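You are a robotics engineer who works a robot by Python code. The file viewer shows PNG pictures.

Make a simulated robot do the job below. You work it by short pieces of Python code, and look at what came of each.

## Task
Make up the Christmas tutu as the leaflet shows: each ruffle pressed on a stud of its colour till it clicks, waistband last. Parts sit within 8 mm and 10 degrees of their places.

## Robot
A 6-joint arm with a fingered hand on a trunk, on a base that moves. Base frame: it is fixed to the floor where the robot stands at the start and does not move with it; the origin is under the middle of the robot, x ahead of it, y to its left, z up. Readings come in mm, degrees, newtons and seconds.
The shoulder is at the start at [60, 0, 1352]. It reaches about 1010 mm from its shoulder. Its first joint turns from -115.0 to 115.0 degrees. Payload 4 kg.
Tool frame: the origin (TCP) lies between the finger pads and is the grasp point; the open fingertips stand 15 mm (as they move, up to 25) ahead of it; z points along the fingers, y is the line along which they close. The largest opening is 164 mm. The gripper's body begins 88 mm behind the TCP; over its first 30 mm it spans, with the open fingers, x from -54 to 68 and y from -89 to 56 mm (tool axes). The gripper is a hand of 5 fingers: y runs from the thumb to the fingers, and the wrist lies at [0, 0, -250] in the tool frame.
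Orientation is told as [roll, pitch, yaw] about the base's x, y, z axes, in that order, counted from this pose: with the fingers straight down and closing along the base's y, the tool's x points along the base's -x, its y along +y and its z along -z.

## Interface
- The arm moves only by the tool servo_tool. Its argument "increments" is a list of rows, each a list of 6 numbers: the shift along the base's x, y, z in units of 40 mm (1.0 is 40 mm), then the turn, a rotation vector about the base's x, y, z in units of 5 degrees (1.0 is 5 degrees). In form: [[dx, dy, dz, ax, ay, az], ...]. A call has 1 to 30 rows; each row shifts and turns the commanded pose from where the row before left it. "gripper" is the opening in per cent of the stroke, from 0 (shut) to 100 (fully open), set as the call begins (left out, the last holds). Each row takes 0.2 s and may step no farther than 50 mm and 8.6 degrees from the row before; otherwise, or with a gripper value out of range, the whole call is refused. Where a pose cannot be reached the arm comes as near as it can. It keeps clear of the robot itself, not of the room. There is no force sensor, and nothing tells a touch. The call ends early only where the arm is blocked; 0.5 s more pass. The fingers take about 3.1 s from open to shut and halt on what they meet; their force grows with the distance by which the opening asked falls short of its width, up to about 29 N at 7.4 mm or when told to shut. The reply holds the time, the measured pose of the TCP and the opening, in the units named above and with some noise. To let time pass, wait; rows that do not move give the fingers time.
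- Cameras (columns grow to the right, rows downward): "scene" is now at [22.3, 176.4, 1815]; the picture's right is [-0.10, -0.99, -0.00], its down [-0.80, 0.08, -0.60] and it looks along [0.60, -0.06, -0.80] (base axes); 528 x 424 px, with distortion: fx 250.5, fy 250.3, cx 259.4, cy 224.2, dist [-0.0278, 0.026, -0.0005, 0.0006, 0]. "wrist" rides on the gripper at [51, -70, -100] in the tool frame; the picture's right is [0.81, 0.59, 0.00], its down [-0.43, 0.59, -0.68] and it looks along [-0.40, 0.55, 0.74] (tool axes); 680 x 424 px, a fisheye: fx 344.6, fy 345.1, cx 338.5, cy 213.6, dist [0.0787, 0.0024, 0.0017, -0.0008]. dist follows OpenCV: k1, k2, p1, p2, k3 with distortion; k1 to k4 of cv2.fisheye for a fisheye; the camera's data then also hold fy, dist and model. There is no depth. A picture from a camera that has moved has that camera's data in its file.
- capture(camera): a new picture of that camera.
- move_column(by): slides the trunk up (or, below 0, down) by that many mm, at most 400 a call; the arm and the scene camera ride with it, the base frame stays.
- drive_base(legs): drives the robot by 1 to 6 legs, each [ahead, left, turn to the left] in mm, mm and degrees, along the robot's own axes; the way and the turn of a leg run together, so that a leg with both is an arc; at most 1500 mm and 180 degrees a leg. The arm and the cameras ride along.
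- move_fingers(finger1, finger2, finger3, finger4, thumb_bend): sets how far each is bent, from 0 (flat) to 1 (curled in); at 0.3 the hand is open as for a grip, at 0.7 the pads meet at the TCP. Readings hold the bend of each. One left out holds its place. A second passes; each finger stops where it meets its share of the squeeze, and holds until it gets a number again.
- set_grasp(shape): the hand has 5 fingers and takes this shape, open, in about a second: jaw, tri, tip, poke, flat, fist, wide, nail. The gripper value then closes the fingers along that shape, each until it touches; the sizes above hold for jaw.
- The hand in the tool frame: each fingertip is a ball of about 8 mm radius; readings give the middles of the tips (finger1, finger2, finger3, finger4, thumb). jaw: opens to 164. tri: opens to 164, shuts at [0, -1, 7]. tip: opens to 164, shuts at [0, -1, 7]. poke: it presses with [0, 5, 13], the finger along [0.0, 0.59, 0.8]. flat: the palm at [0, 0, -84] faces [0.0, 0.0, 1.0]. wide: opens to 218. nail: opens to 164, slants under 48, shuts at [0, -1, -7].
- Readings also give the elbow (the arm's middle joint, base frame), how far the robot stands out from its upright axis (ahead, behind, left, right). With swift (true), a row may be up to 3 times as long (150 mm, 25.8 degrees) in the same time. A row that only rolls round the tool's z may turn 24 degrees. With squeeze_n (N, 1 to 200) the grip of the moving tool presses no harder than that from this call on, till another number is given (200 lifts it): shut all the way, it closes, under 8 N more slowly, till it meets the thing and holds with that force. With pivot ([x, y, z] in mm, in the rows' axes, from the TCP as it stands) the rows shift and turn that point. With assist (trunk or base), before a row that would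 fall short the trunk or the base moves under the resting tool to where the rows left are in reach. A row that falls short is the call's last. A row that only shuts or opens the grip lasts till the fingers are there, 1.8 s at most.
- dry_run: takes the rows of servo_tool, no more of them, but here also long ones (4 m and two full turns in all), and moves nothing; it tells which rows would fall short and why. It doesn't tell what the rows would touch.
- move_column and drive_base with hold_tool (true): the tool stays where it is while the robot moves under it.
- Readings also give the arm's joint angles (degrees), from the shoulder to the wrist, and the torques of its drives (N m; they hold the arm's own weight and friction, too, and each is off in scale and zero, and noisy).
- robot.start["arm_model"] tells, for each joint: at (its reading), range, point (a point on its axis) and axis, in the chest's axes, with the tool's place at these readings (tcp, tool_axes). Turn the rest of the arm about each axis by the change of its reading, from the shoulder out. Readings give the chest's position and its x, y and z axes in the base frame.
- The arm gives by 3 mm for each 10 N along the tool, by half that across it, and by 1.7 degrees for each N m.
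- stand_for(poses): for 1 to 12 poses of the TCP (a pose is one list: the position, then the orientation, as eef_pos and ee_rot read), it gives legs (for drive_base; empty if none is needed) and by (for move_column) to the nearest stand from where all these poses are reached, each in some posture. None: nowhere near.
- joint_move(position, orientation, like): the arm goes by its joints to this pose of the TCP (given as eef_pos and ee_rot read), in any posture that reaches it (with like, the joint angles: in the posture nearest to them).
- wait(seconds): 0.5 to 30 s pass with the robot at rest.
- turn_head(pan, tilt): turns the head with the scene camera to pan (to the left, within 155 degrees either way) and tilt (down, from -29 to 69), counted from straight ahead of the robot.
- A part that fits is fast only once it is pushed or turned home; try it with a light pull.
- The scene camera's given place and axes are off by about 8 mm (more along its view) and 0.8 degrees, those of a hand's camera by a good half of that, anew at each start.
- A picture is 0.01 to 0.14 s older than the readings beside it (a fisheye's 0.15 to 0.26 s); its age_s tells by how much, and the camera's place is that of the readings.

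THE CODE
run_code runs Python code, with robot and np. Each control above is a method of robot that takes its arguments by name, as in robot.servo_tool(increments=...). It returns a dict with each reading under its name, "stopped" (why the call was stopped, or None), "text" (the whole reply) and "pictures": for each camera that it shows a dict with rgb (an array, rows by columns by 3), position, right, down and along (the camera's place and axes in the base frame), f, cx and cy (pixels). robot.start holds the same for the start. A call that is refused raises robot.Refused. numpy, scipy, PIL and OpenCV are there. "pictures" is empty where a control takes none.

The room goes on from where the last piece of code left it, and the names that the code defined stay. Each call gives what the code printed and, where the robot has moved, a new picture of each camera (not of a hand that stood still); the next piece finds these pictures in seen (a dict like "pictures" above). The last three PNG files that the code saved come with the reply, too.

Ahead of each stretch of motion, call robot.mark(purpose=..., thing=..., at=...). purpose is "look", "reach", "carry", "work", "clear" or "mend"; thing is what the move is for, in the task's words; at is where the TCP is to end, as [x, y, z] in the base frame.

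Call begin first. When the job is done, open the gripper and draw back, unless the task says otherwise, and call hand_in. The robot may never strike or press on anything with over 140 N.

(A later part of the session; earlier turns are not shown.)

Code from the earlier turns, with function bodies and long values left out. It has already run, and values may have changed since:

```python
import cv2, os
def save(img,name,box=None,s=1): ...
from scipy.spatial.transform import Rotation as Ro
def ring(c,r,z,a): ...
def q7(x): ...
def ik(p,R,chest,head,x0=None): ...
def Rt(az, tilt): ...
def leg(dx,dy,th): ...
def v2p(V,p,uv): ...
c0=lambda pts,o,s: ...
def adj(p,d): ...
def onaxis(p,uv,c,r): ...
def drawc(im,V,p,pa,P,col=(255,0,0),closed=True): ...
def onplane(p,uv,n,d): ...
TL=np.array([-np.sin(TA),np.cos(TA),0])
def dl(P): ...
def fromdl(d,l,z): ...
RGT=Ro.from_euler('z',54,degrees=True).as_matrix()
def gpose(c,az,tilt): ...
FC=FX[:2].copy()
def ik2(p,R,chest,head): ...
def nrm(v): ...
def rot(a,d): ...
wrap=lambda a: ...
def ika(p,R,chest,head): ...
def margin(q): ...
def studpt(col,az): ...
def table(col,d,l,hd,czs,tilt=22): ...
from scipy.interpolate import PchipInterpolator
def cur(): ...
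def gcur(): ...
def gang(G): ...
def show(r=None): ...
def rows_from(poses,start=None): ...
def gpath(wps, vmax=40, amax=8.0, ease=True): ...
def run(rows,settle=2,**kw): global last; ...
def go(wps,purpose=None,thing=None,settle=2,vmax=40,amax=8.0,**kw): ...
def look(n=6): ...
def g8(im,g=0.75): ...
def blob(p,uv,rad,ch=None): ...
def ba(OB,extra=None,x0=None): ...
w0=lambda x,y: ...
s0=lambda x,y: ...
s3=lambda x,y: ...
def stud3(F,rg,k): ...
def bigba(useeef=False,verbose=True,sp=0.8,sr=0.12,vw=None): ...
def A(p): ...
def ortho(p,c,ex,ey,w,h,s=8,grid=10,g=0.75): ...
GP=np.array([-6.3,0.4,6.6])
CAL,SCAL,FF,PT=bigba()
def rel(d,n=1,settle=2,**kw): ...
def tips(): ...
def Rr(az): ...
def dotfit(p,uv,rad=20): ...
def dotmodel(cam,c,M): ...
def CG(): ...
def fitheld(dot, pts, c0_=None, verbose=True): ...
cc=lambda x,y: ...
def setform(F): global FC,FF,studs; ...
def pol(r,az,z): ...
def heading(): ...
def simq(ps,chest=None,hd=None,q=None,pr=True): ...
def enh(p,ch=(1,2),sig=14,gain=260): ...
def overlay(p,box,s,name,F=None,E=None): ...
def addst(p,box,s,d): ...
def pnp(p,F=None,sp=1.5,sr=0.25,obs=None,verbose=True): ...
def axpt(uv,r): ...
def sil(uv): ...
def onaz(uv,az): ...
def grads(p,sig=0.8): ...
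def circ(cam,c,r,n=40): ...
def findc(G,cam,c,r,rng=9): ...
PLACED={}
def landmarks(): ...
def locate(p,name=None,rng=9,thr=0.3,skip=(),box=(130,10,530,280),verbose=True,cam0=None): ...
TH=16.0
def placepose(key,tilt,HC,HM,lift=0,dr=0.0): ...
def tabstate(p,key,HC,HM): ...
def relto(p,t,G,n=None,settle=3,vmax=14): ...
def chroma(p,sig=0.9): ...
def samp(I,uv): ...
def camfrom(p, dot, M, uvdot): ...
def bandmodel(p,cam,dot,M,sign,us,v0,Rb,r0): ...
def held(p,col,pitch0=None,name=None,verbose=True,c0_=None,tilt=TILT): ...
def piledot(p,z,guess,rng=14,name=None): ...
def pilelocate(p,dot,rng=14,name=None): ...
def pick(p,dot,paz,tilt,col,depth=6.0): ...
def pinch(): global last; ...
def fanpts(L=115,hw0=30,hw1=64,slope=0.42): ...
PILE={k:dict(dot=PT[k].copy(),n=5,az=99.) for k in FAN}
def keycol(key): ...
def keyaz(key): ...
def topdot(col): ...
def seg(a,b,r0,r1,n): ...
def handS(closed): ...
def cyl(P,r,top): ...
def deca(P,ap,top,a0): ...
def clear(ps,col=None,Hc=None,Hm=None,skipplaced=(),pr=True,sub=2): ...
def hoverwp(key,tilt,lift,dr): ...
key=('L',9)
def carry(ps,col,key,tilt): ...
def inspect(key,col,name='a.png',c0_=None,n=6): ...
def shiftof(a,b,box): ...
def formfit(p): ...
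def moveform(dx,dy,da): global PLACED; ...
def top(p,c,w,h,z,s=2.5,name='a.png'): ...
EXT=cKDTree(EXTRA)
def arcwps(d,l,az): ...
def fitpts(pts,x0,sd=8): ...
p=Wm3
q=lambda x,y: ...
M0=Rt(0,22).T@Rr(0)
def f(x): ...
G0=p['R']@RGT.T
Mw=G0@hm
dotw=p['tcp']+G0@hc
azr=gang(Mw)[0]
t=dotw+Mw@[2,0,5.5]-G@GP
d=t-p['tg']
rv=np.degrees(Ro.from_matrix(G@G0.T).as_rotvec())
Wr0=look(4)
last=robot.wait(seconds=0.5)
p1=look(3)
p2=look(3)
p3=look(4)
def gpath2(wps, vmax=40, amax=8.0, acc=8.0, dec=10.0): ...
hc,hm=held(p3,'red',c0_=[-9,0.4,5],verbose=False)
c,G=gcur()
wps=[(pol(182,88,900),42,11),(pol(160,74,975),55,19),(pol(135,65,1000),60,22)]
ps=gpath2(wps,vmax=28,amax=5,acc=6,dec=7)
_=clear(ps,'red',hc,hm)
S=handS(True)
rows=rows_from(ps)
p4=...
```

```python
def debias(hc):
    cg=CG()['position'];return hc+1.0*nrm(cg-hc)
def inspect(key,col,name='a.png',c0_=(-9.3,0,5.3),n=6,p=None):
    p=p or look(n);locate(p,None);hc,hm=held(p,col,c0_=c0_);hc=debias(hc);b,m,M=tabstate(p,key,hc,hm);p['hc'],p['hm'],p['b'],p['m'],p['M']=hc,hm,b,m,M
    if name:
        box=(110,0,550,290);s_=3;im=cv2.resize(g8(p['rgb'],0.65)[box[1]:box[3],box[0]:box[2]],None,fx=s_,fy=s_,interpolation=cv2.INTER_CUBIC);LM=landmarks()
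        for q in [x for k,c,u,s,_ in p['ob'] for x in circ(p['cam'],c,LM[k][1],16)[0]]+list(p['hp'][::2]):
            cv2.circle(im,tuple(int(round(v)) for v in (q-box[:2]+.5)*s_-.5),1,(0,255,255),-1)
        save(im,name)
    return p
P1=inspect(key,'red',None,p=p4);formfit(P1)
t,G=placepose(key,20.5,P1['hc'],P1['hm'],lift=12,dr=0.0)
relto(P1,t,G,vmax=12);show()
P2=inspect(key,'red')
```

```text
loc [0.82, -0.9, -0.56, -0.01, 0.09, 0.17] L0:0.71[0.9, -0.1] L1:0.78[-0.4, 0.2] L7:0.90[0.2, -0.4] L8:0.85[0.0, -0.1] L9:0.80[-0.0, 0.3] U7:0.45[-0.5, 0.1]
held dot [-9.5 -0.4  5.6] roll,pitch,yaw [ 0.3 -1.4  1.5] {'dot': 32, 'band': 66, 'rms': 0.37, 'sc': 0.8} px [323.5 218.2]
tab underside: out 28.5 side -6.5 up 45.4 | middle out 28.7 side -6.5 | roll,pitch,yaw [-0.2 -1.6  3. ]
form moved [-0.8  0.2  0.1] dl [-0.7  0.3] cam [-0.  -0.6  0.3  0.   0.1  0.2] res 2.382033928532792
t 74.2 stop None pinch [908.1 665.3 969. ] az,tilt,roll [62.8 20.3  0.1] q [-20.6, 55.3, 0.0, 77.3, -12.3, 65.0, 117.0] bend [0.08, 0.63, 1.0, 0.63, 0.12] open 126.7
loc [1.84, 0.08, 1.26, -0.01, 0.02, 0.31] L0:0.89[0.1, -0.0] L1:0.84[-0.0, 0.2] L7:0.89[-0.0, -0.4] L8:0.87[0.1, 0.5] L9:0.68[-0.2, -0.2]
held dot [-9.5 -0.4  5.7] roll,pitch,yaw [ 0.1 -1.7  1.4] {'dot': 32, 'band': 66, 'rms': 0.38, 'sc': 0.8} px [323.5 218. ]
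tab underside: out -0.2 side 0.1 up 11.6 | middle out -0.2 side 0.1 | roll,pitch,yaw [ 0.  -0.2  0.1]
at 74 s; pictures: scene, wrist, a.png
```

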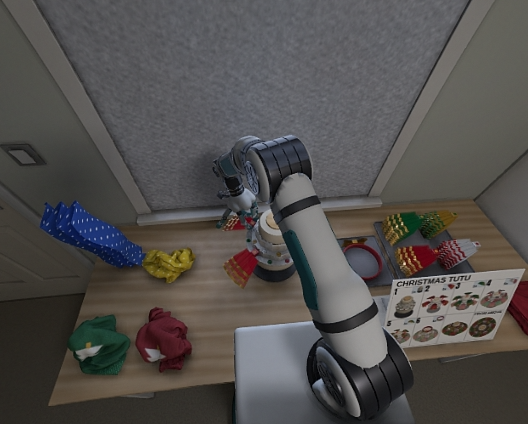

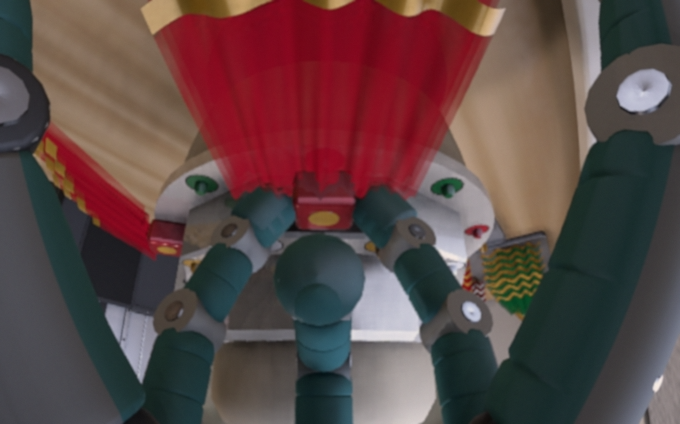

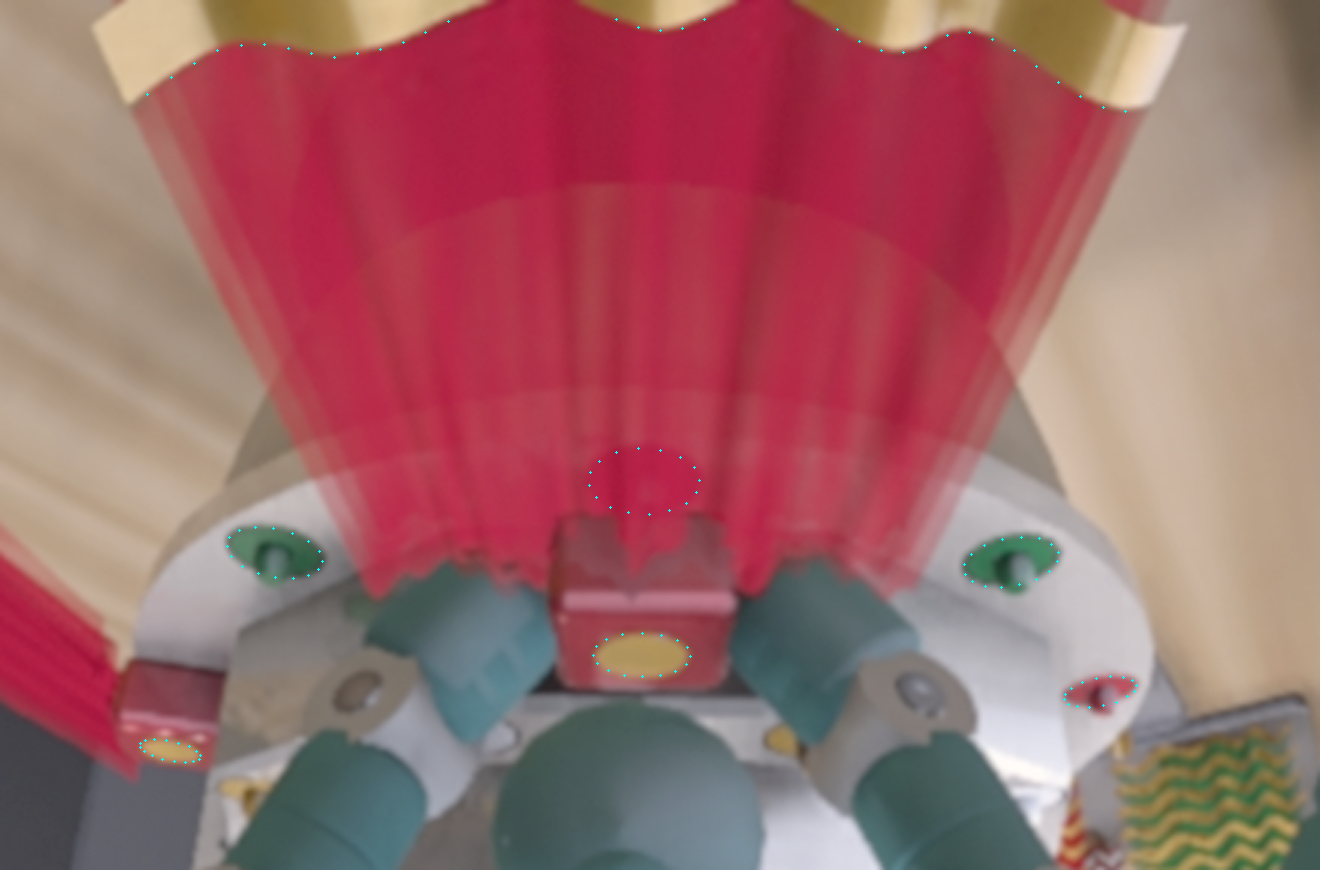

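```python
def press(p,key,col,tilt,depth=4.0,pull=6.8):
    t,G=placepose(key,tilt,p['hc'],p['hm'],lift=-depth,dr=0.0)
    robot.mark(purpose='work',thing=f'{col} ruffle',at=[float(v) for v in t])
    tq=np.array(last['joint torques']);d=t-p['tg'];rv=np.degrees(Ro.from_matrix(G@p['Rg'].T).as_rotvec())
    h=p['b'][2]*-1;dz=-d[2]
    a=max(h-8.5,1.5)   # sideways correction is finished above the peg
    zs=[a,(dz-a)*0.45,(dz-a)*0.35,(dz-a)*0.2]
    run([[d[0]/40,d[1]/40,-zs[0]/40,*(rv/5)]]+[[0,0,-z/40,0,0,0] for z in zs[1:]],3)
    q=inspect(key,col,'a.png',c0_=p['hx'][:3],n=4);print('pressed: hand sank %.1f of %.1f'%(p['tg'][2]-q['tg'][2],dz),'dtorque',np.array(last['joint torques'])-tq)
    if -q['b'][2]>1.8: print('NOT SEATED');return q,None
    rel([0,0,pull],n=2,settle=3)
    r=inspect(key,col,'b.png',c0_=q['hx'][:3],n=4);rise=q['b'][2]-r['b'][2]
    print('pulled %.1f: hand rose %.1f, tab rose %.1f'%(pull,r['tg'][2]-q['tg'][2],rise),'dtorque',np.array(last['joint torques'])-tq)
    return q,r
Q,R_=press(P2,key,'red',20.5)
```

```text
loc [1.54, 0.33, 0.05, 0.07, 0.08, 0.47] L0:0.86[0.0, 0.0] L1:0.82[-0.0, 0.1] L7:0.87[-0.1, 0.1] L8:0.88[-0.0, -0.3]
held dot [-10.8  -0.5   4.8] roll,pitch,yaw [-0.4 -1.3  1.4] {'dot': 32, 'band': 66, 'rms': 0.4, 'sc': 0.67} px [323.4 222. ]
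tab underside: out -0.5 side 0.2 up -0.3 | middle out -0.6 side 0.1 | roll,pitch,yaw [-0.7  0.4  0.2]
pressed: hand sank 13.1 of 15.6 dtorque [ 0.4  2.8  0.5  1.   0.3 -0.8 -0.1]
loc [0.8, 0.57, 1.35, 0.05, -0.05, 0.45] L0:0.85[-0.1, 0.0] L1:0.83[0.2, 0.1] L7:0.88[0.0, 0.2] L8:0.88[-0.0, -0.3]
held dot [-9.6 -0.3  6.9] roll,pitch,yaw [-0.6 -1.3  1.4] {'dot': 32, 'band': 66, 'rms': 0.42, 'sc': 0.7} px [323.7 216. ]
tab underside: out -0.7 side 0.4 up -0.5 | middle out -0.8 side 0.3 | roll,pitch,yaw [-0.8  0.3  0.2]
pulled 6.8: hand rose 2.2, tab rose -0.2 dtorque [-0.2 -4.3  0.1 -1.1  0.  -0.1 -0. ]
at 77 s; pictures: scene, wrist, a.png, b.png
```

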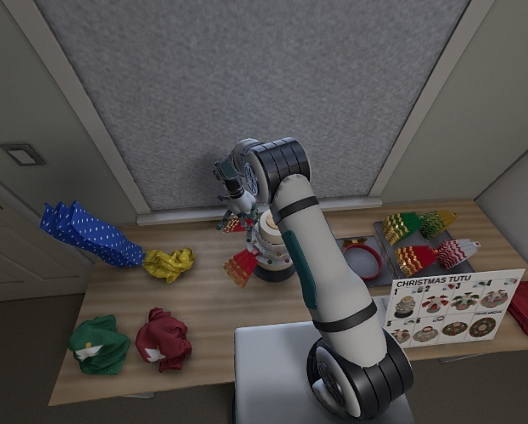

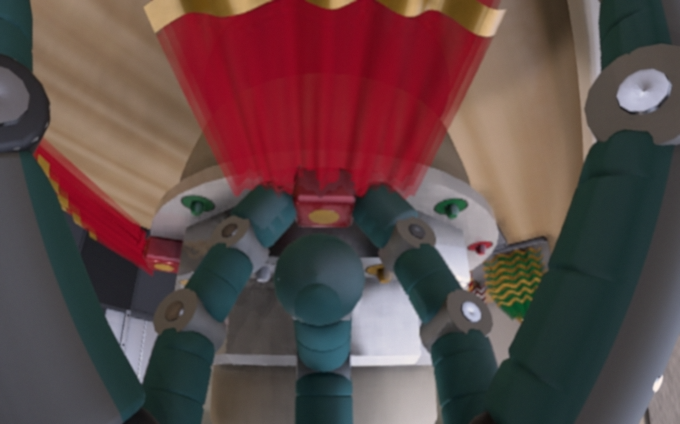

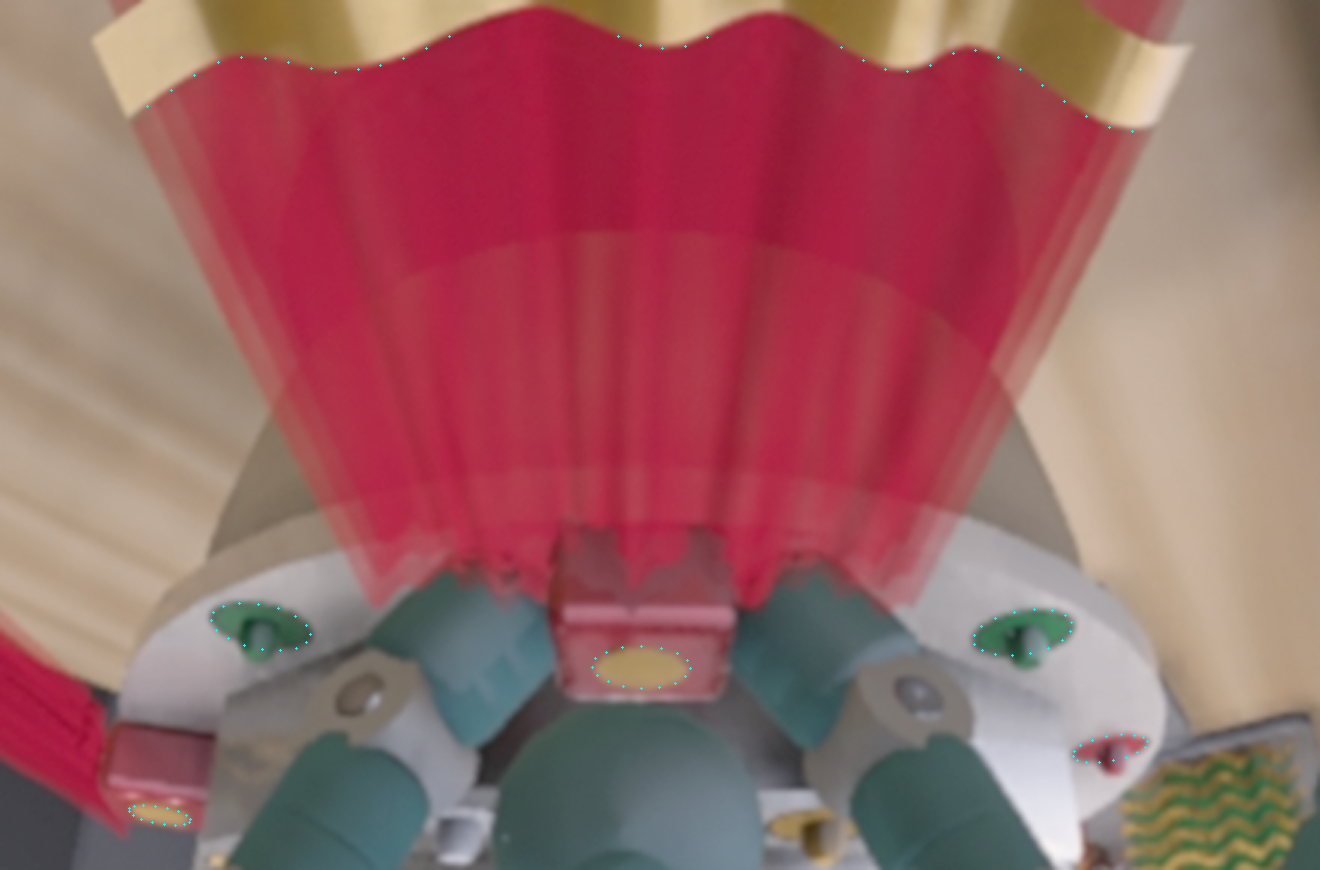

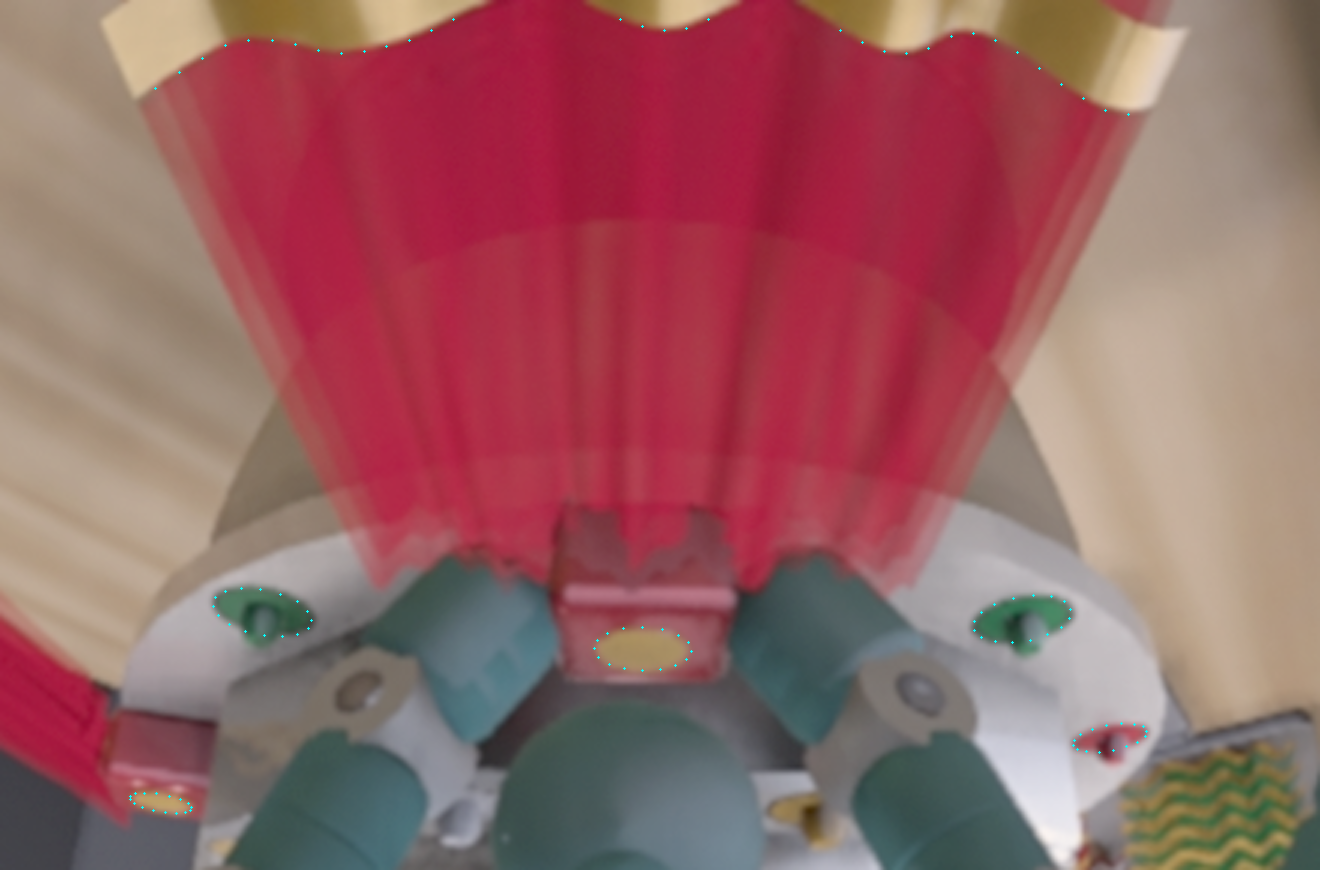

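```python
GOUT=3.0;GDN=5.4
def grasppt(col): return topdot(col)+GOUT*Rr(PILE[col]['az'])[:,0]-[0,0,GDN]
def release(key,col):
    global last
    PLACED[key]=stud3(FF,*key)+[0,0,TH-0.5]
    robot.mark(purpose='clear',thing=f'{col} ruffle',at=[float(v) for v in np.array(last['eef_pos'])+[0,0,80]])
    last=robot.move_fingers(finger2=0.6,finger4=0.6)
def toPile(mid,col,tilt,key,doit=True,nclear=4):
    c,G=gcur();az,ti,_=gang(G);az=az+360*np.round((mid[0][1]-az)/360);P=PILE[col]
    wps=[(c+[0,0,26],az,ti+0.5)]+mid+[(grasppt(col)+[0,0,28],P['az'],tilt)]
    ps=gpath2(wps,vmax=44,amax=8,acc=12,dec=12);Q=simq(ps);cl=clear(ps,skipplaced=[key])
    if doit:
        assert Q is not None and min(margin(x) for x in Q)>0.5 and min(v[3:].min() for v in cl.values())>2
        rows=rows_from(ps);run(rows[:nclear],0)
        robot.mark(purpose='reach',thing=f'{col} ruffle',at=[float(v) for v in gpose(grasppt(col),P['az'],tilt)[0]])
        run(rows[nclear:],3);show()
    return ps
def descend(col,tilt,p=None):
    p=p or look(4);P=PILE[col];s,sh=pilelocate(p,topdot(col));assert s>0.55 and np.linalg.norm(sh)<5.5
    G=Rt(P['az'],tilt);relto(p,grasppt(col)-G@GP,G,n=3,settle=3)
    q=look(4);hc,hm=held(q,col,c0_=[-10.5,0.4,3.5]);g=hm.T@(GP-debias(hc));print('pinch point on the tab: out %.1f side %.1f down %.1f'%tuple(g))
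    q['g']=g;q['hm']=hm;return q
PILE['red']['dot']=np.array([872.6,-78.3,917.3])
release(key,'red')
mid=[(pol(120,keyaz(key),1060),63,21),(fromdl(965,380,1112),72,22),(fromdl(905,110,1085),87,24),(fromdl(858,-150,990),98,26)]
toPile(mid,'red',26,key)
Pq=descend('red',26)
```

```text
rows 25 min [-21.3  26.1  74.2 -42.7  24.6  40.9] max [ 49.3  60.4 109.4 -11.8  74.8 117.1] end [ 49.3  60.4  80.6 -42.7  24.6  40.9] margin 6.2 maxstep [4.7 5.6 5.8 2.4 4.7 4.5]
clear: hand/piles 16@25.0 hand/form 5@0.5 of 25
t 84.8 stop None pinch [871.3 -75.6 908.6] az,tilt,roll [99.1 26.2 -0.1] q [49.1, 59.6, 0.0, 81.7, -43.9, 24.3, 42.3] bend [0.08, 0.6, 1.0, 0.6, 0.12] open 126.9
pile dot score 0.83 px [328.9 159.3] shift [-0.3 -1.   1.6]
held dot [-11.3  -0.2   2.2] roll,pitch,yaw [-0.4  3.3 -0.8] {'dot': 26, 'band': 66, 'rms': 0.91, 'sc': 0.45} px [323.9 227.4]
pinch point on the tab: out 1.7 side 0.6 down 6.4
at 86 s; pictures: scene, wrist
```

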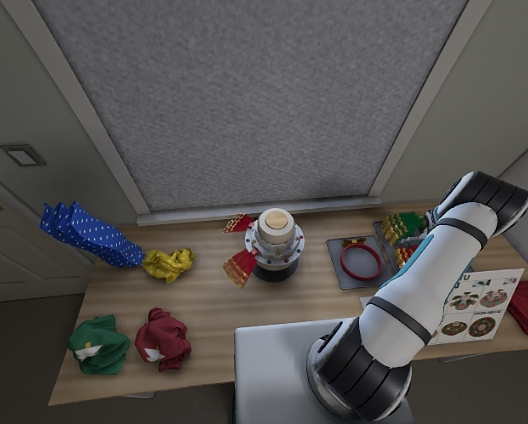

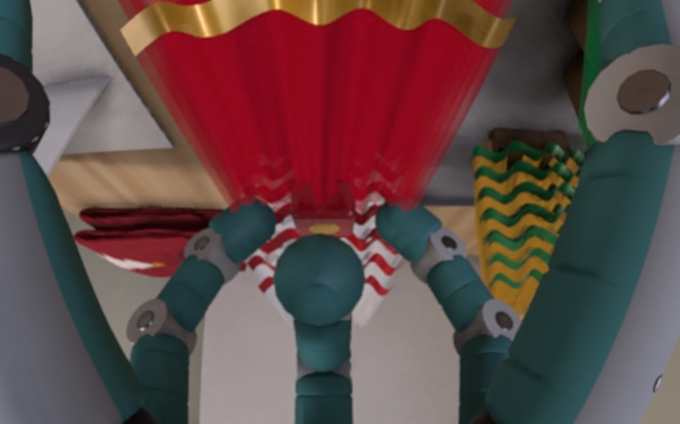

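```python
for k in PILE: PILE[k]['dot']=PILE[k]['dot']+[0,0,0.8]+0.8*TL
def nudge(q,col,tol=1.0):
    e=np.array([GOUT,0,GDN+0.3])-q['g'];F=Rr(PILE[col]['az'])
    if np.abs(e).max()>tol: rel(F@e,settle=1)
def lift(col,h=(3,6,9,11,9,4)):
    global last
    pinch();last=robot.wait(seconds=0.5);PILE[col]['n']-=1
    robot.mark(purpose='carry',thing=f'{col} ruffle',at=[float(v) for v in np.array(last['eef_pos'])+[0,0,sum(h)]])
    run([[0,0,z/40,0,0,0] for z in h],3)
    p=look(4);hc,hm=held(p,col,c0_=[-9.5,0,5]);p['hc'],p['hm']=debias(hc),hm;return p
nudge(Pq,'red')
Pl=lift('red')
key=('L',5);az=keyaz(key);print(az)
wps=[(fromdl(865,-140,985),112,24),(fromdl(895,20,1010),165,21),(fromdl(920,190,1010),230,21),(pol(150,az-2,1005),az-5,21),hoverwp(key,21,22,7)]
ps=gpath2(wps,vmax=34,amax=7,acc=6,dec=7);Q=simq(ps);_=clear(ps,'red',Pl['hc'],Pl['hm']);print(Q[::3])
print(robot.dry_run(increments=rows_from(ps)[:30])['text'][:200])
```

```text
pinch [[-5.5, 17.2, 11.3], [-5.3, -17.8, 11.5]] [0.08, 0.63, 1.0, 0.63, 0.12]
held dot [-10.1  -0.5   6.6] roll,pitch,yaw [ 0.2 -1.2 -0.2] {'dot': 32, 'band': 66, 'rms': 0.35, 'sc': 0.73} px [323.2 217.5]
277.4365055977384
rows 32 min [  16.8   30.6   82.5  -40.7   13.9 -166.7] max [ 48.9  57.8 117.1  42.   44.7  38.8] end [  16.8   38.7  109.2   30.7   42.5 -166.7] margin 5.3 maxstep [ 2.8  4.1  4.5  9.8  2.7 15.5]
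clear: hand/piles 23@0.5 hand/form 10@32.0 ruffle/piles 31@1.0 ruffle/form 6@32.0 of 32
[[  48.9   57.8   82.5  -40.7   25.1   38.8]
 [  47.8   50.4   89.7  -36.8   23.5   30.6]
 [  45.5   40.6  102.   -24.7   17.1    4.6]
 [  43.8   35.2  109.4    1.3   13.9  -38.2]
 [  42.1   32.2  114.2   27.3   15.6  -81.4]
 [  40.    30.8  116.7   40.1   20.4 -111.3]
 [  37.    30.7  116.9   41.8   26.8 -129.7]
 [  33.    31.6  115.3   38.8   33.3 -142.7]
 [  28.8   33.1  112.6   34.    39.8 -154.2]
 [  22.6   34.9  110.1   29.4   44.7 -163.9]
 [  17.1   38.4  109.2   30.5   42.7 -166.6]]
every row is in reach
fingertips at the last pose, as now bent (base frame): [[816.0, 345.0, 967.0], [855.0, 448.0, 982.0], [877.0, 407.0, 1028.0], [890.0, 453.0, 982.0], [957.0, 351.0, 971.0]]
at 90 s; pictures: scene, wrist
```

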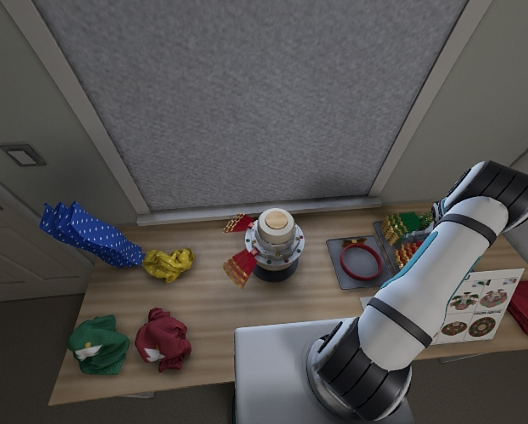

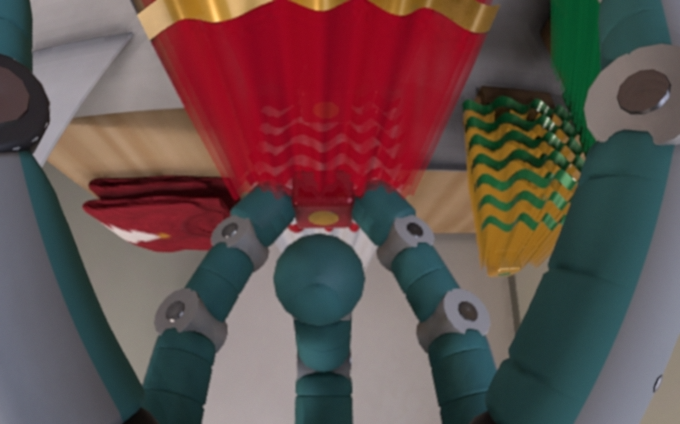

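```python
def hoverwp(key,tilt,lift,dr):
    S=stud3(FF,*key);return (pol(np.hypot(*(S[:2]-FC))+dr+2.6,keyaz(key),S[2]+TH+lift-2.0),keyaz(key),tilt)
def run1(rows,settle=3):
    global last
    assert len(rows)<=30
    k=min(settle,30-len(rows));last=robot.servo_tool(increments=list(rows)+[[0.]*6]*k)
    if last['stopped']: print('STOPPED',last['stopped'])
    elif k<2: last=robot.wait(seconds=0.5)
    return last
def carry(mid,key,col,tilt,p,doit=True,vmax=34,amax=7.5,lift=20,dr=6,acc=6,dec=7):
    h=hoverwp(key,tilt,lift,dr);h=(h[0],h[1]+360*np.round((mid[-1][1]-h[1])/360),h[2])
    ps=gpath2(mid+[h],vmax=vmax,amax=amax,acc=acc,dec=dec);Q=simq(ps);cl=clear(ps,col,p['hc'],p['hm'])
    ok=Q is not None and min(margin(x) for x in Q)>0.5 and min(v.min() for v in cl.values())>2.5 and len(ps)<=30
    if not ok: print('PATH NOT OK');return None
    if doit:
        robot.mark(purpose='carry',thing=f'{col} ruffle',at=[float(v) for v in gpose(*hoverwp(key,tilt,0,0))[0]])
        run1(rows_from(ps));show()
        return inspect(key,col,c0_=p['hx'][:3])
mid=[(fromdl(865,-140,985),112,24),(fromdl(895,20,1010),165,21),(fromdl(920,190,1010),230,21),(pol(150,az-2,1005),az-5,21)]
P1=carry(mid,key,'red',21,Pl,amax=7.9)
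```

```text
rows 30 min [  17.    30.6   82.5  -40.7   13.9 -166.8] max [ 48.9  57.8 117.1  42.   44.7  38.8] end [  17.    38.8  109.    30.6   42.6 -166.8] margin 5.2 maxstep [ 2.8  4.   4.9 10.8  2.9 17.1]
clear: hand/piles 23@0.5 hand/form 12@30.0 ruffle/piles 31@1.0 ruffle/form 8@30.0 of 30
t 97.7 stop None pinch [871.4 461.  977.8] az,tilt,roll [-82.7  21.5   0.3] q [17.2, 38.4, 0.0, 109.4, 30.9, 43.0, -167.1] bend [0.08, 0.63, 1.0, 0.63, 0.12] open 126.9
loc [-0.49, -0.72, 0.25, -0.09, -0.11, 0.1] L3:0.91[0.1, -0.2] L4:0.90[0.1, -0.0] L5:0.78[-0.1, 0.2] L6:0.88[-0.1, -0.0] L7:0.86[0.1, -0.1]
held dot [-10.   -0.7   6.6] roll,pitch,yaw [ 0.6 -4.4 -0.1] {'dot': 32, 'band': 66, 'rms': 0.51, 'sc': 0.82} px [322.8 217.4]
tab underside: out 3.9 side -0.6 up 20.3 | middle out 4.5 side -0.5 | roll,pitch,yaw [ 0.3 -3.9  0.2]
at 98 s; pictures: scene, wrist, a.png
```

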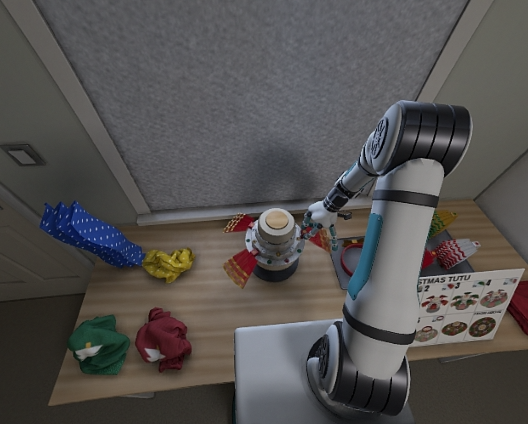

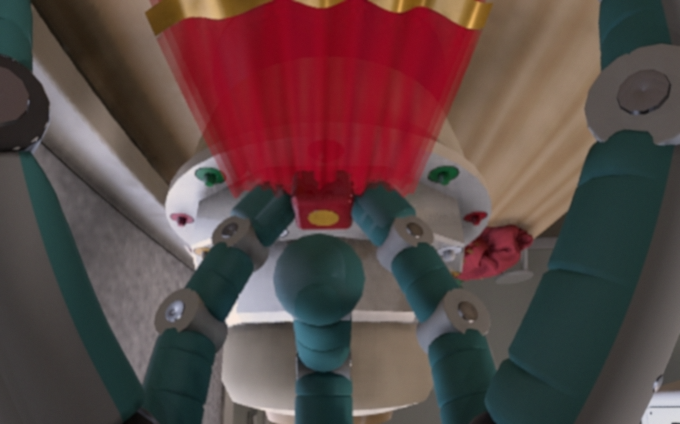

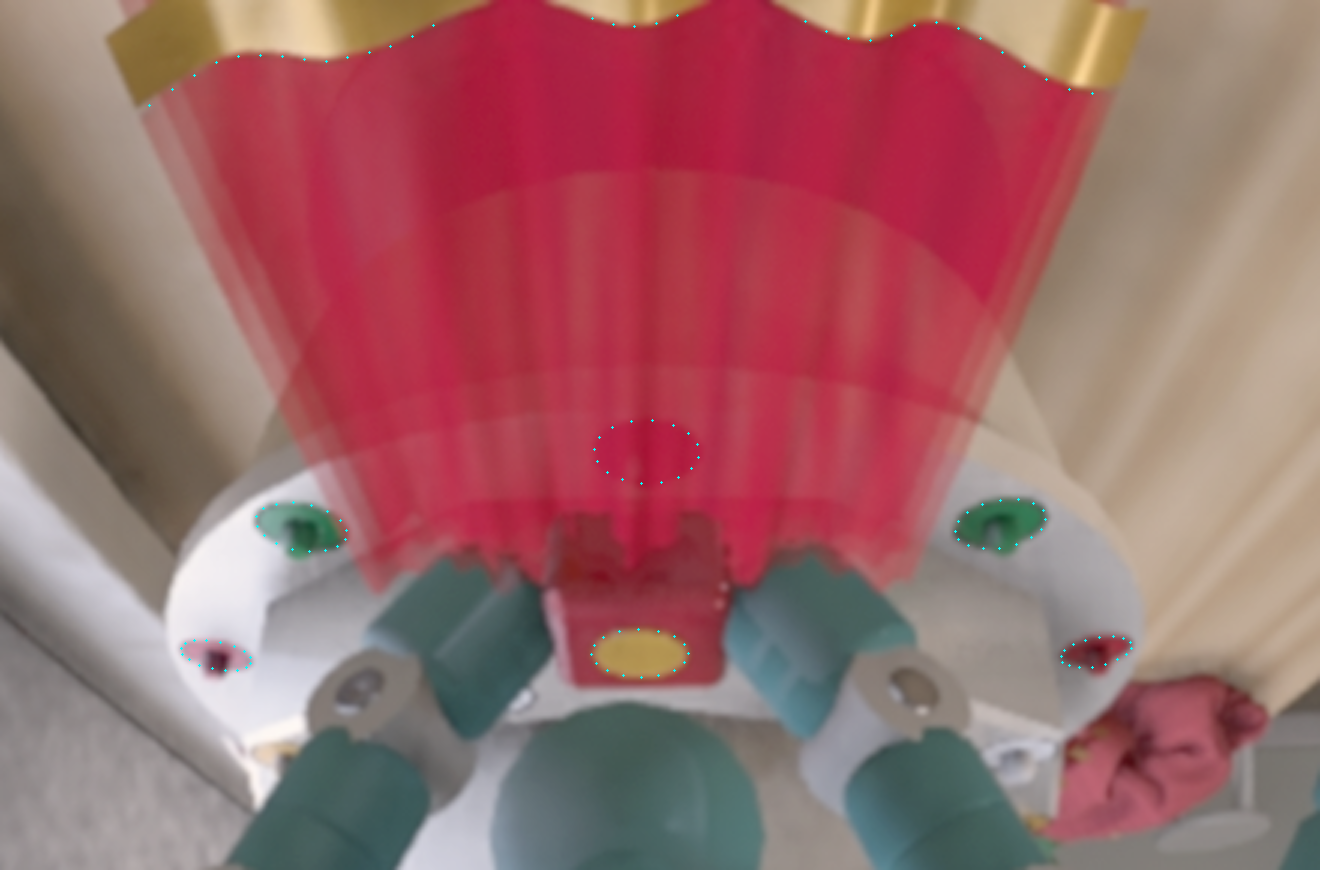

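```python
def press(p,key,col,tmin=18.5,tmax=26,depth=4.0,pull=6.8):
    tilt=float(np.clip(22+p['hx'][4],tmin,tmax))
    t,G=placepose(key,tilt,p['hc'],p['hm'],lift=-depth,dr=-0.3)
    robot.mark(purpose='work',thing=f'{col} ruffle',at=[float(v) for v in t])
    tq=np.array(last['joint torques']);d=t-p['tg'];rv=np.degrees(Ro.from_matrix(G@p['Rg'].T).as_rotvec())
    dz=-d[2];a=max(dz-depth-10.0,1.0);b=dz-a
    run1([[float(v) for v in r] for r in [[d[0]/40*.6,d[1]/40*.6,-a*.45/40,*(rv*.6/5)],[d[0]/40*.4,d[1]/40*.4,-a*.55/40,*(rv*.4/5)]]+[[0,0,-b*z/40,0,0,0] for z in (.32,.32,.22,.14)]])
    q=inspect(key,col,None,c0_=p['hx'][:3],n=4);print('pressed at tilt %.1f: hand sank %.1f of %.1f'%(tilt,p['tg'][2]-q['tg'][2],dz),'dtorque',np.array(last['joint torques'])-tq)
    if -q['b'][2]>1.8 or np.hypot(*q['b'][:2])>2.5: print('NOT SEATED');inspect(key,col,'b.png',c0_=p['hx'][:3],p=q);return False
    rel([0,0,pull],n=2,settle=3)
    r=inspect(key,col,'b.png',c0_=q['hx'][:3],n=4);rise=q['b'][2]-r['b'][2];hr=r['tg'][2]-q['tg'][2]
    print('pulled %.1f: hand rose %.1f, tab rose %.1f'%(pull,hr,rise),'dtorque',np.array(last['joint torques'])-tq)
    global PQ,PR;PQ,PR=q,r
    return bool(rise<1.0 and hr<3.6)
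ok=press(P1,key,'red');print(ok)
```

```text
loc [-0.35, 0.45, -0.64, -0.05, -0.04, 0.09] L3:0.90[0.0, -0.1] L4:0.91[-0.0, 0.0] L6:0.90[-0.1, 0.1] L7:0.84[0.1, -0.0]
held dot [-11.6  -0.5   5.4] roll,pitch,yaw [ 0.1 -3.4 -0.4] {'dot': 32, 'band': 65, 'rms': 0.38, 'sc': 0.81} px [323.4 222.3]
tab underside: out -0.7 side -0.0 up -0.3 | middle out -0.8 side -0.0 | roll,pitch,yaw [-0.2  0.4 -0.5]
pressed at tilt 18.5: hand sank 21.5 of 23.7 dtorque [ 0.1  2.6 -0.5  0.6 -0.4 -0.7 -0.1]
loc [-0.53, -1.05, 0.14, -0.03, -0.03, 0.09] L3:0.91[0.0, -0.1] L4:0.90[0.0, 0.0] L6:0.90[-0.0, 0.1] L7:0.83[0.0, -0.1]
held dot [-10.1  -0.5   7.9] roll,pitch,yaw [ 0.1 -3.3 -0.5] {'dot': 32, 'band': 66, 'rms': 0.41, 'sc': 0.81} px [323.4 215.3]
tab underside: out -0.8 side -0.1 up -0.4 | middle out -0.9 side -0.2 | roll,pitch,yaw [-0.4  0.6 -0.7]
pulled 6.8: hand rose 2.7, tab rose -0.1 dtorque [ 0.4 -3.2 -0.6 -1.3 -0.  -0.1 -0. ]
True
at 101 s; pictures: scene, wrist, b.png
```

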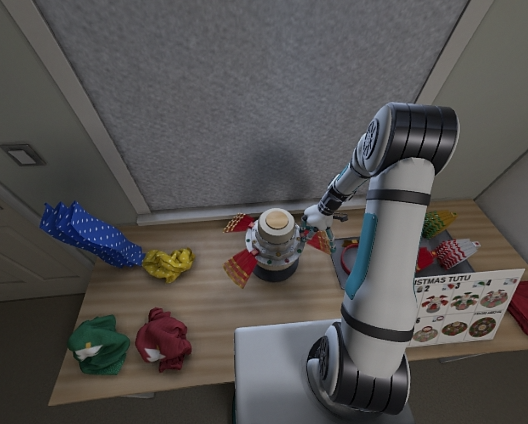

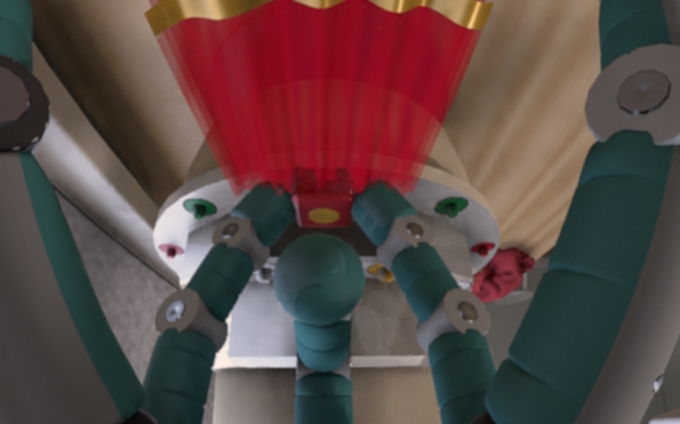

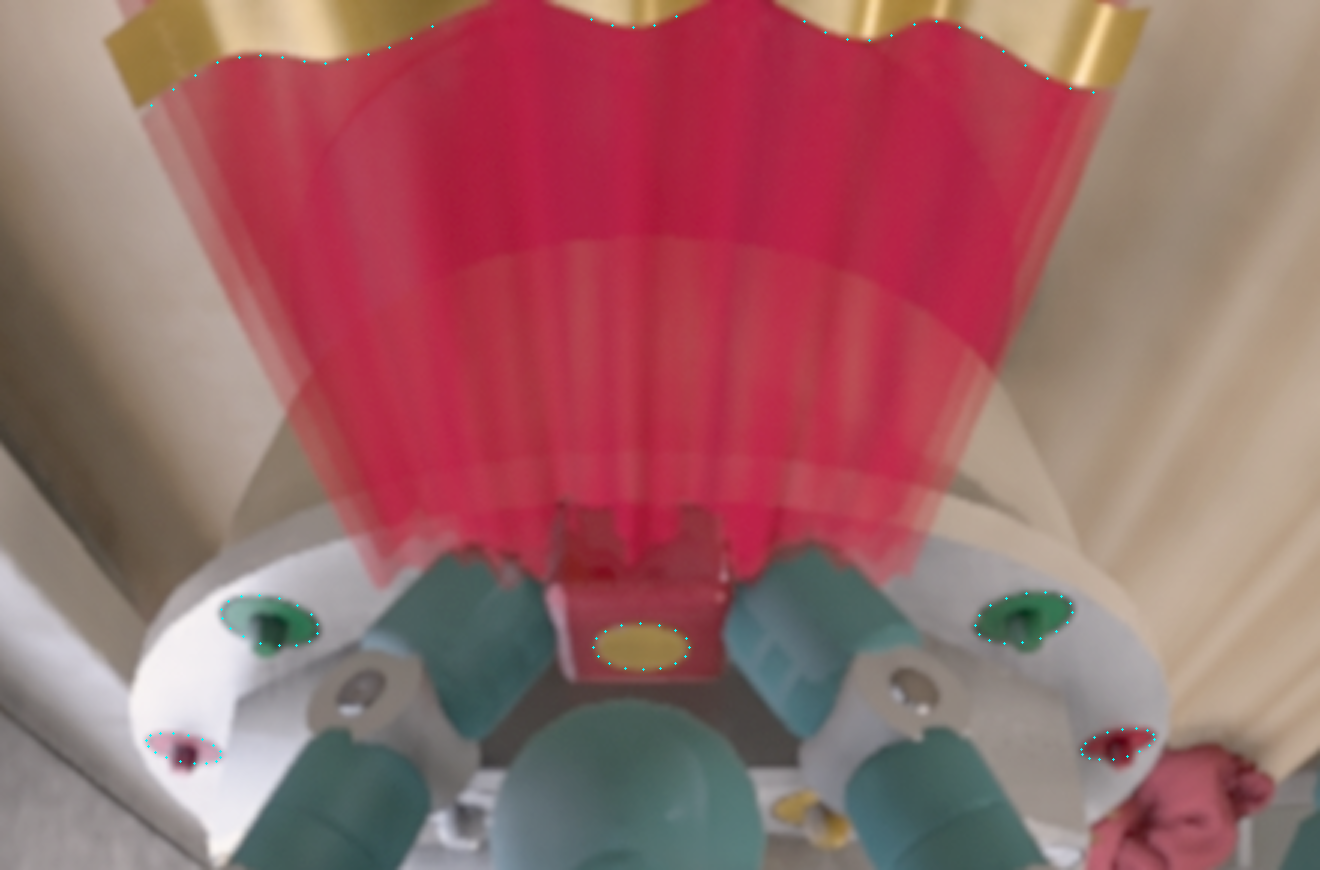

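```python
def toPile(mid,col,tilt,key,doit=True,vmax=44,amax=8.2):
    c,G=gcur();az,ti,_=gang(G);az=az+360*np.round((mid[0][1]-az)/360);P=PILE[col]
    wps=[(c+[0,0,26],az,ti+0.5)]+mid+[(grasppt(col)+[0,0,28],P['az'],tilt)]
    ps=gpath2(wps,vmax=vmax,amax=amax,acc=13,dec=13);Q=simq(ps);cl=clear(ps,skipplaced=[key])
    assert Q is not None and min(margin(x) for x in Q)>0.5 and min(v[3:].min() for v in cl.values())>2 and len(ps)<=30
    if doit:
        robot.mark(purpose='reach',thing=f'{col} ruffle',at=[float(v) for v in gpose(grasppt(col),P['az'],tilt)[0]])
        run1(rows_from(ps));show()
    return ps
TP=27
az=keyaz(key)
mid=[(pol(150,az-2,1005),az-5,21),(fromdl(915,170,1010),225,21),(fromdl(890,10,1000),165,22),(fromdl(862,-140,955),112,25)]
toPile(mid,'red',TP,key,doit=False)
release(key,'red')
toPile(mid,'red',TP,key)
Pq=descend('red',TP)
```

```text
rows 27 min [  15.1   31.2   80.7  -47.8   10.6 -164.7] max [ 48.9  61.9 116.5  42.9  44.5  46.4] end [ 48.9  61.9  80.7 -47.8  23.4  46.4] margin 7.3 maxstep [ 4.6  5.2  6.2 16.2  3.1 23. ]
clear: hand/piles 16@27.0 hand/form 3@0.5 of 27
rows 27 min [  15.2   31.3   80.7  -47.8   10.6 -164.7] max [ 48.9  62.  116.5  42.9  44.6  46.4] end [ 48.9  62.   80.7 -47.8  23.4  46.4] margin 7.3 maxstep [ 4.5  5.2  6.2 16.2  3.1 22.9]
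clear: hand/piles 16@27.0 hand/form 5@0.5 of 27
t 108.7 stop None pinch [871.  -75.9 893.7] az,tilt,roll [98.9 26.7 -0. ] q [48.8, 61.5, 0.0, 81.1, -47.1, 23.4, 45.9] bend [0.08, 0.6, 1.0, 0.6, 0.12] open 126.9
pile dot score 0.83 px [326.3 161.3] shift [ 0.6 -0.2  0.4]
held dot [-11.5   0.4   3.8] roll,pitch,yaw [-1.   4.4 -0.4] {'dot': 32, 'band': 66, 'rms': 0.86, 'sc': 0.68} px [325.5 225.1]
pinch point on the tab: out 2.5 side -0.1 down 5.2
at 110 s; pictures: scene, wrist
```

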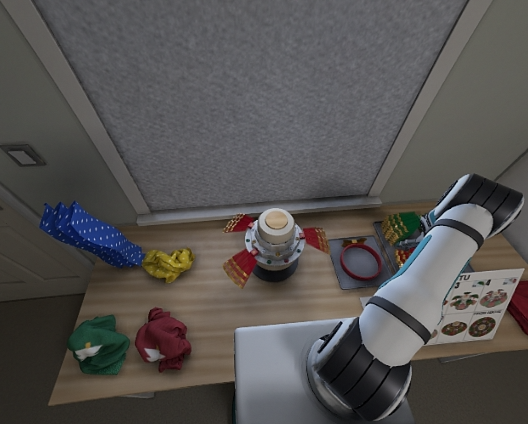

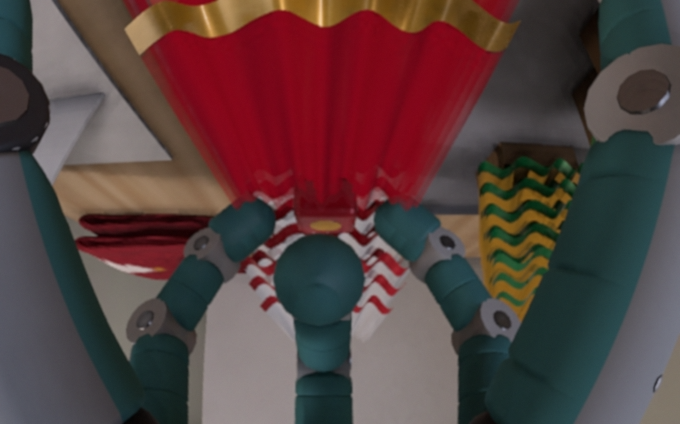

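```python
nudge(Pq,'red')
Pl=lift('red')
key=('L',7);az=keyaz(key)-360;print(az)
mid=[(fromdl(868,-150,975),92,25),(fromdl(940,20,1012),55,22),(fromdl(1010,220,1015),12,21),(pol(135,az-14,1000),az+1,21)]
carry(mid,key,'red',21,Pl,doit=False,amax=6.5)
```

```text
pinch [[-4.6, 17.5, 11.8], [-5.5, -17.1, 11.2]] [0.08, 0.63, 1.0, 0.62, 0.12]
held dot [-9.4 -0.4  6.7] roll,pitch,yaw [-1.2  1.  -2.3] {'dot': 32, 'band': 66, 'rms': 0.47, 'sc': 0.66} px [323.7 216.1]
-10.563494402261597
rows 26 min [  0.1  48.4  62.  -47.1  24.   45.2] max [ 48.5  61.7  87.8   6.8  78.1 159.6] end [  0.1  61.7  64.3   6.8  74.2 159.6] margin 2.9 maxstep [3.2 2.6 2.3 3.  4.9 6.9]
clear: hand/piles 17@1.0 hand/form 12@26.0 hand/blind -1@23.0 ruffle/piles 31@2.5 ruffle/form 8@26.0 ruffle/blind 24@23.0 of 26
PATH NOT OK
at 114 s; pictures: scene, wrist
```

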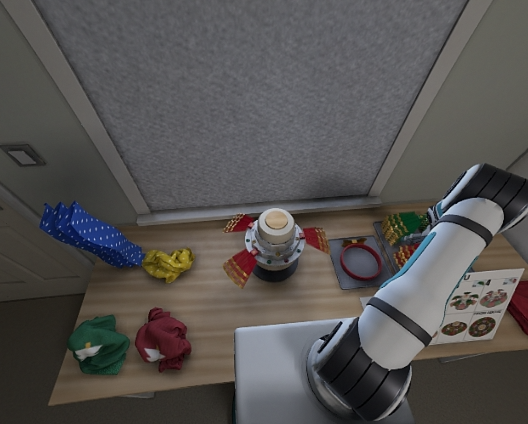

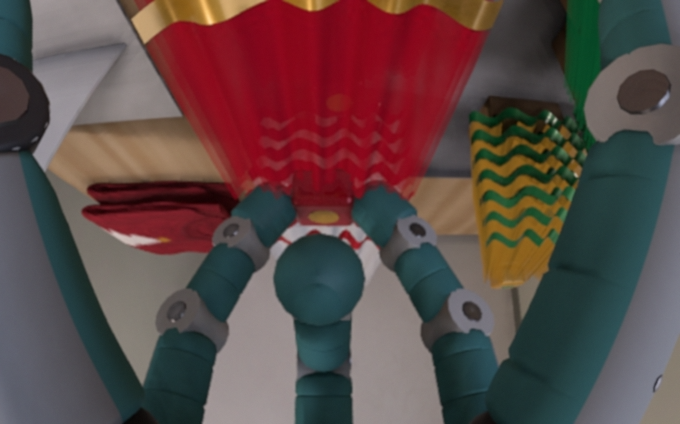

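```python
d5=piledot(Pl,topdot('red')[2],topdot('red'),rng=20)
mid=[(fromdl(868,-150,975),92,25),(fromdl(935,20,1012),55,22),(fromdl(1000,220,1015),12,21),(pol(122,az-16,1002),az+1,20.5)]
P1=carry(mid,key,'red',20.5,Pl,amax=6.5,dr=5);print(last['stands out'])
```

```text
dot [876.7 -72.3 855.7] score 0.81 px [338.6 102.6] shift [4.2 5.2 0. ]
rows 26 min [  0.1  48.1  65.3 -47.1  24.   45.2] max [ 48.5  61.1  87.9   6.8  75.8 159.6] end [  0.1  61.1  65.3   6.8  73.3 159.6] margin 5.2 maxstep [3.2 2.6 2.1 3.  4.8 6.9]
clear: hand/piles 17@1.0 hand/form 11@26.0 hand/blind 9@26.0 ruffle/piles 31@2.5 ruffle/form 7@26.0 ruffle/blind 32@26.0 of 26
t 120.2 stop None pinch [968.3 550.4 976.7] az,tilt,roll [-10.7  20.7   0.2] q [0.3, 60.5, 0.0, 65.7, 6.6, 73.4, 159.6] bend [0.08, 0.64, 1.0, 0.63, 0.12] open 126.9
loc [-0.85, -0.01, 1.05, 0.12, -0.11, 0.19] L5:0.79[-0.1, 0.4] L6:0.88[0.0, -0.4] L7:0.75[-0.0, -0.3] L8:0.87[-0.0, 0.6] L9:0.89[0.1, 0.0]
held dot [-9.4 -0.4  6.7] roll,pitch,yaw [-0.8 -2.9 -2.4] {'dot': 32, 'band': 65, 'rms': 0.48, 'sc': 0.8} px [323.5 216.2]
tab underside: out 6.3 side -0.9 up 18.9 | middle out 6.5 side -1.0 | roll,pitch,yaw [-1.1 -1.5 -2.2]
[797.0, 350.0, 310.0, 308.0]
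at 120 s; pictures: scene, wrist, a.png
```

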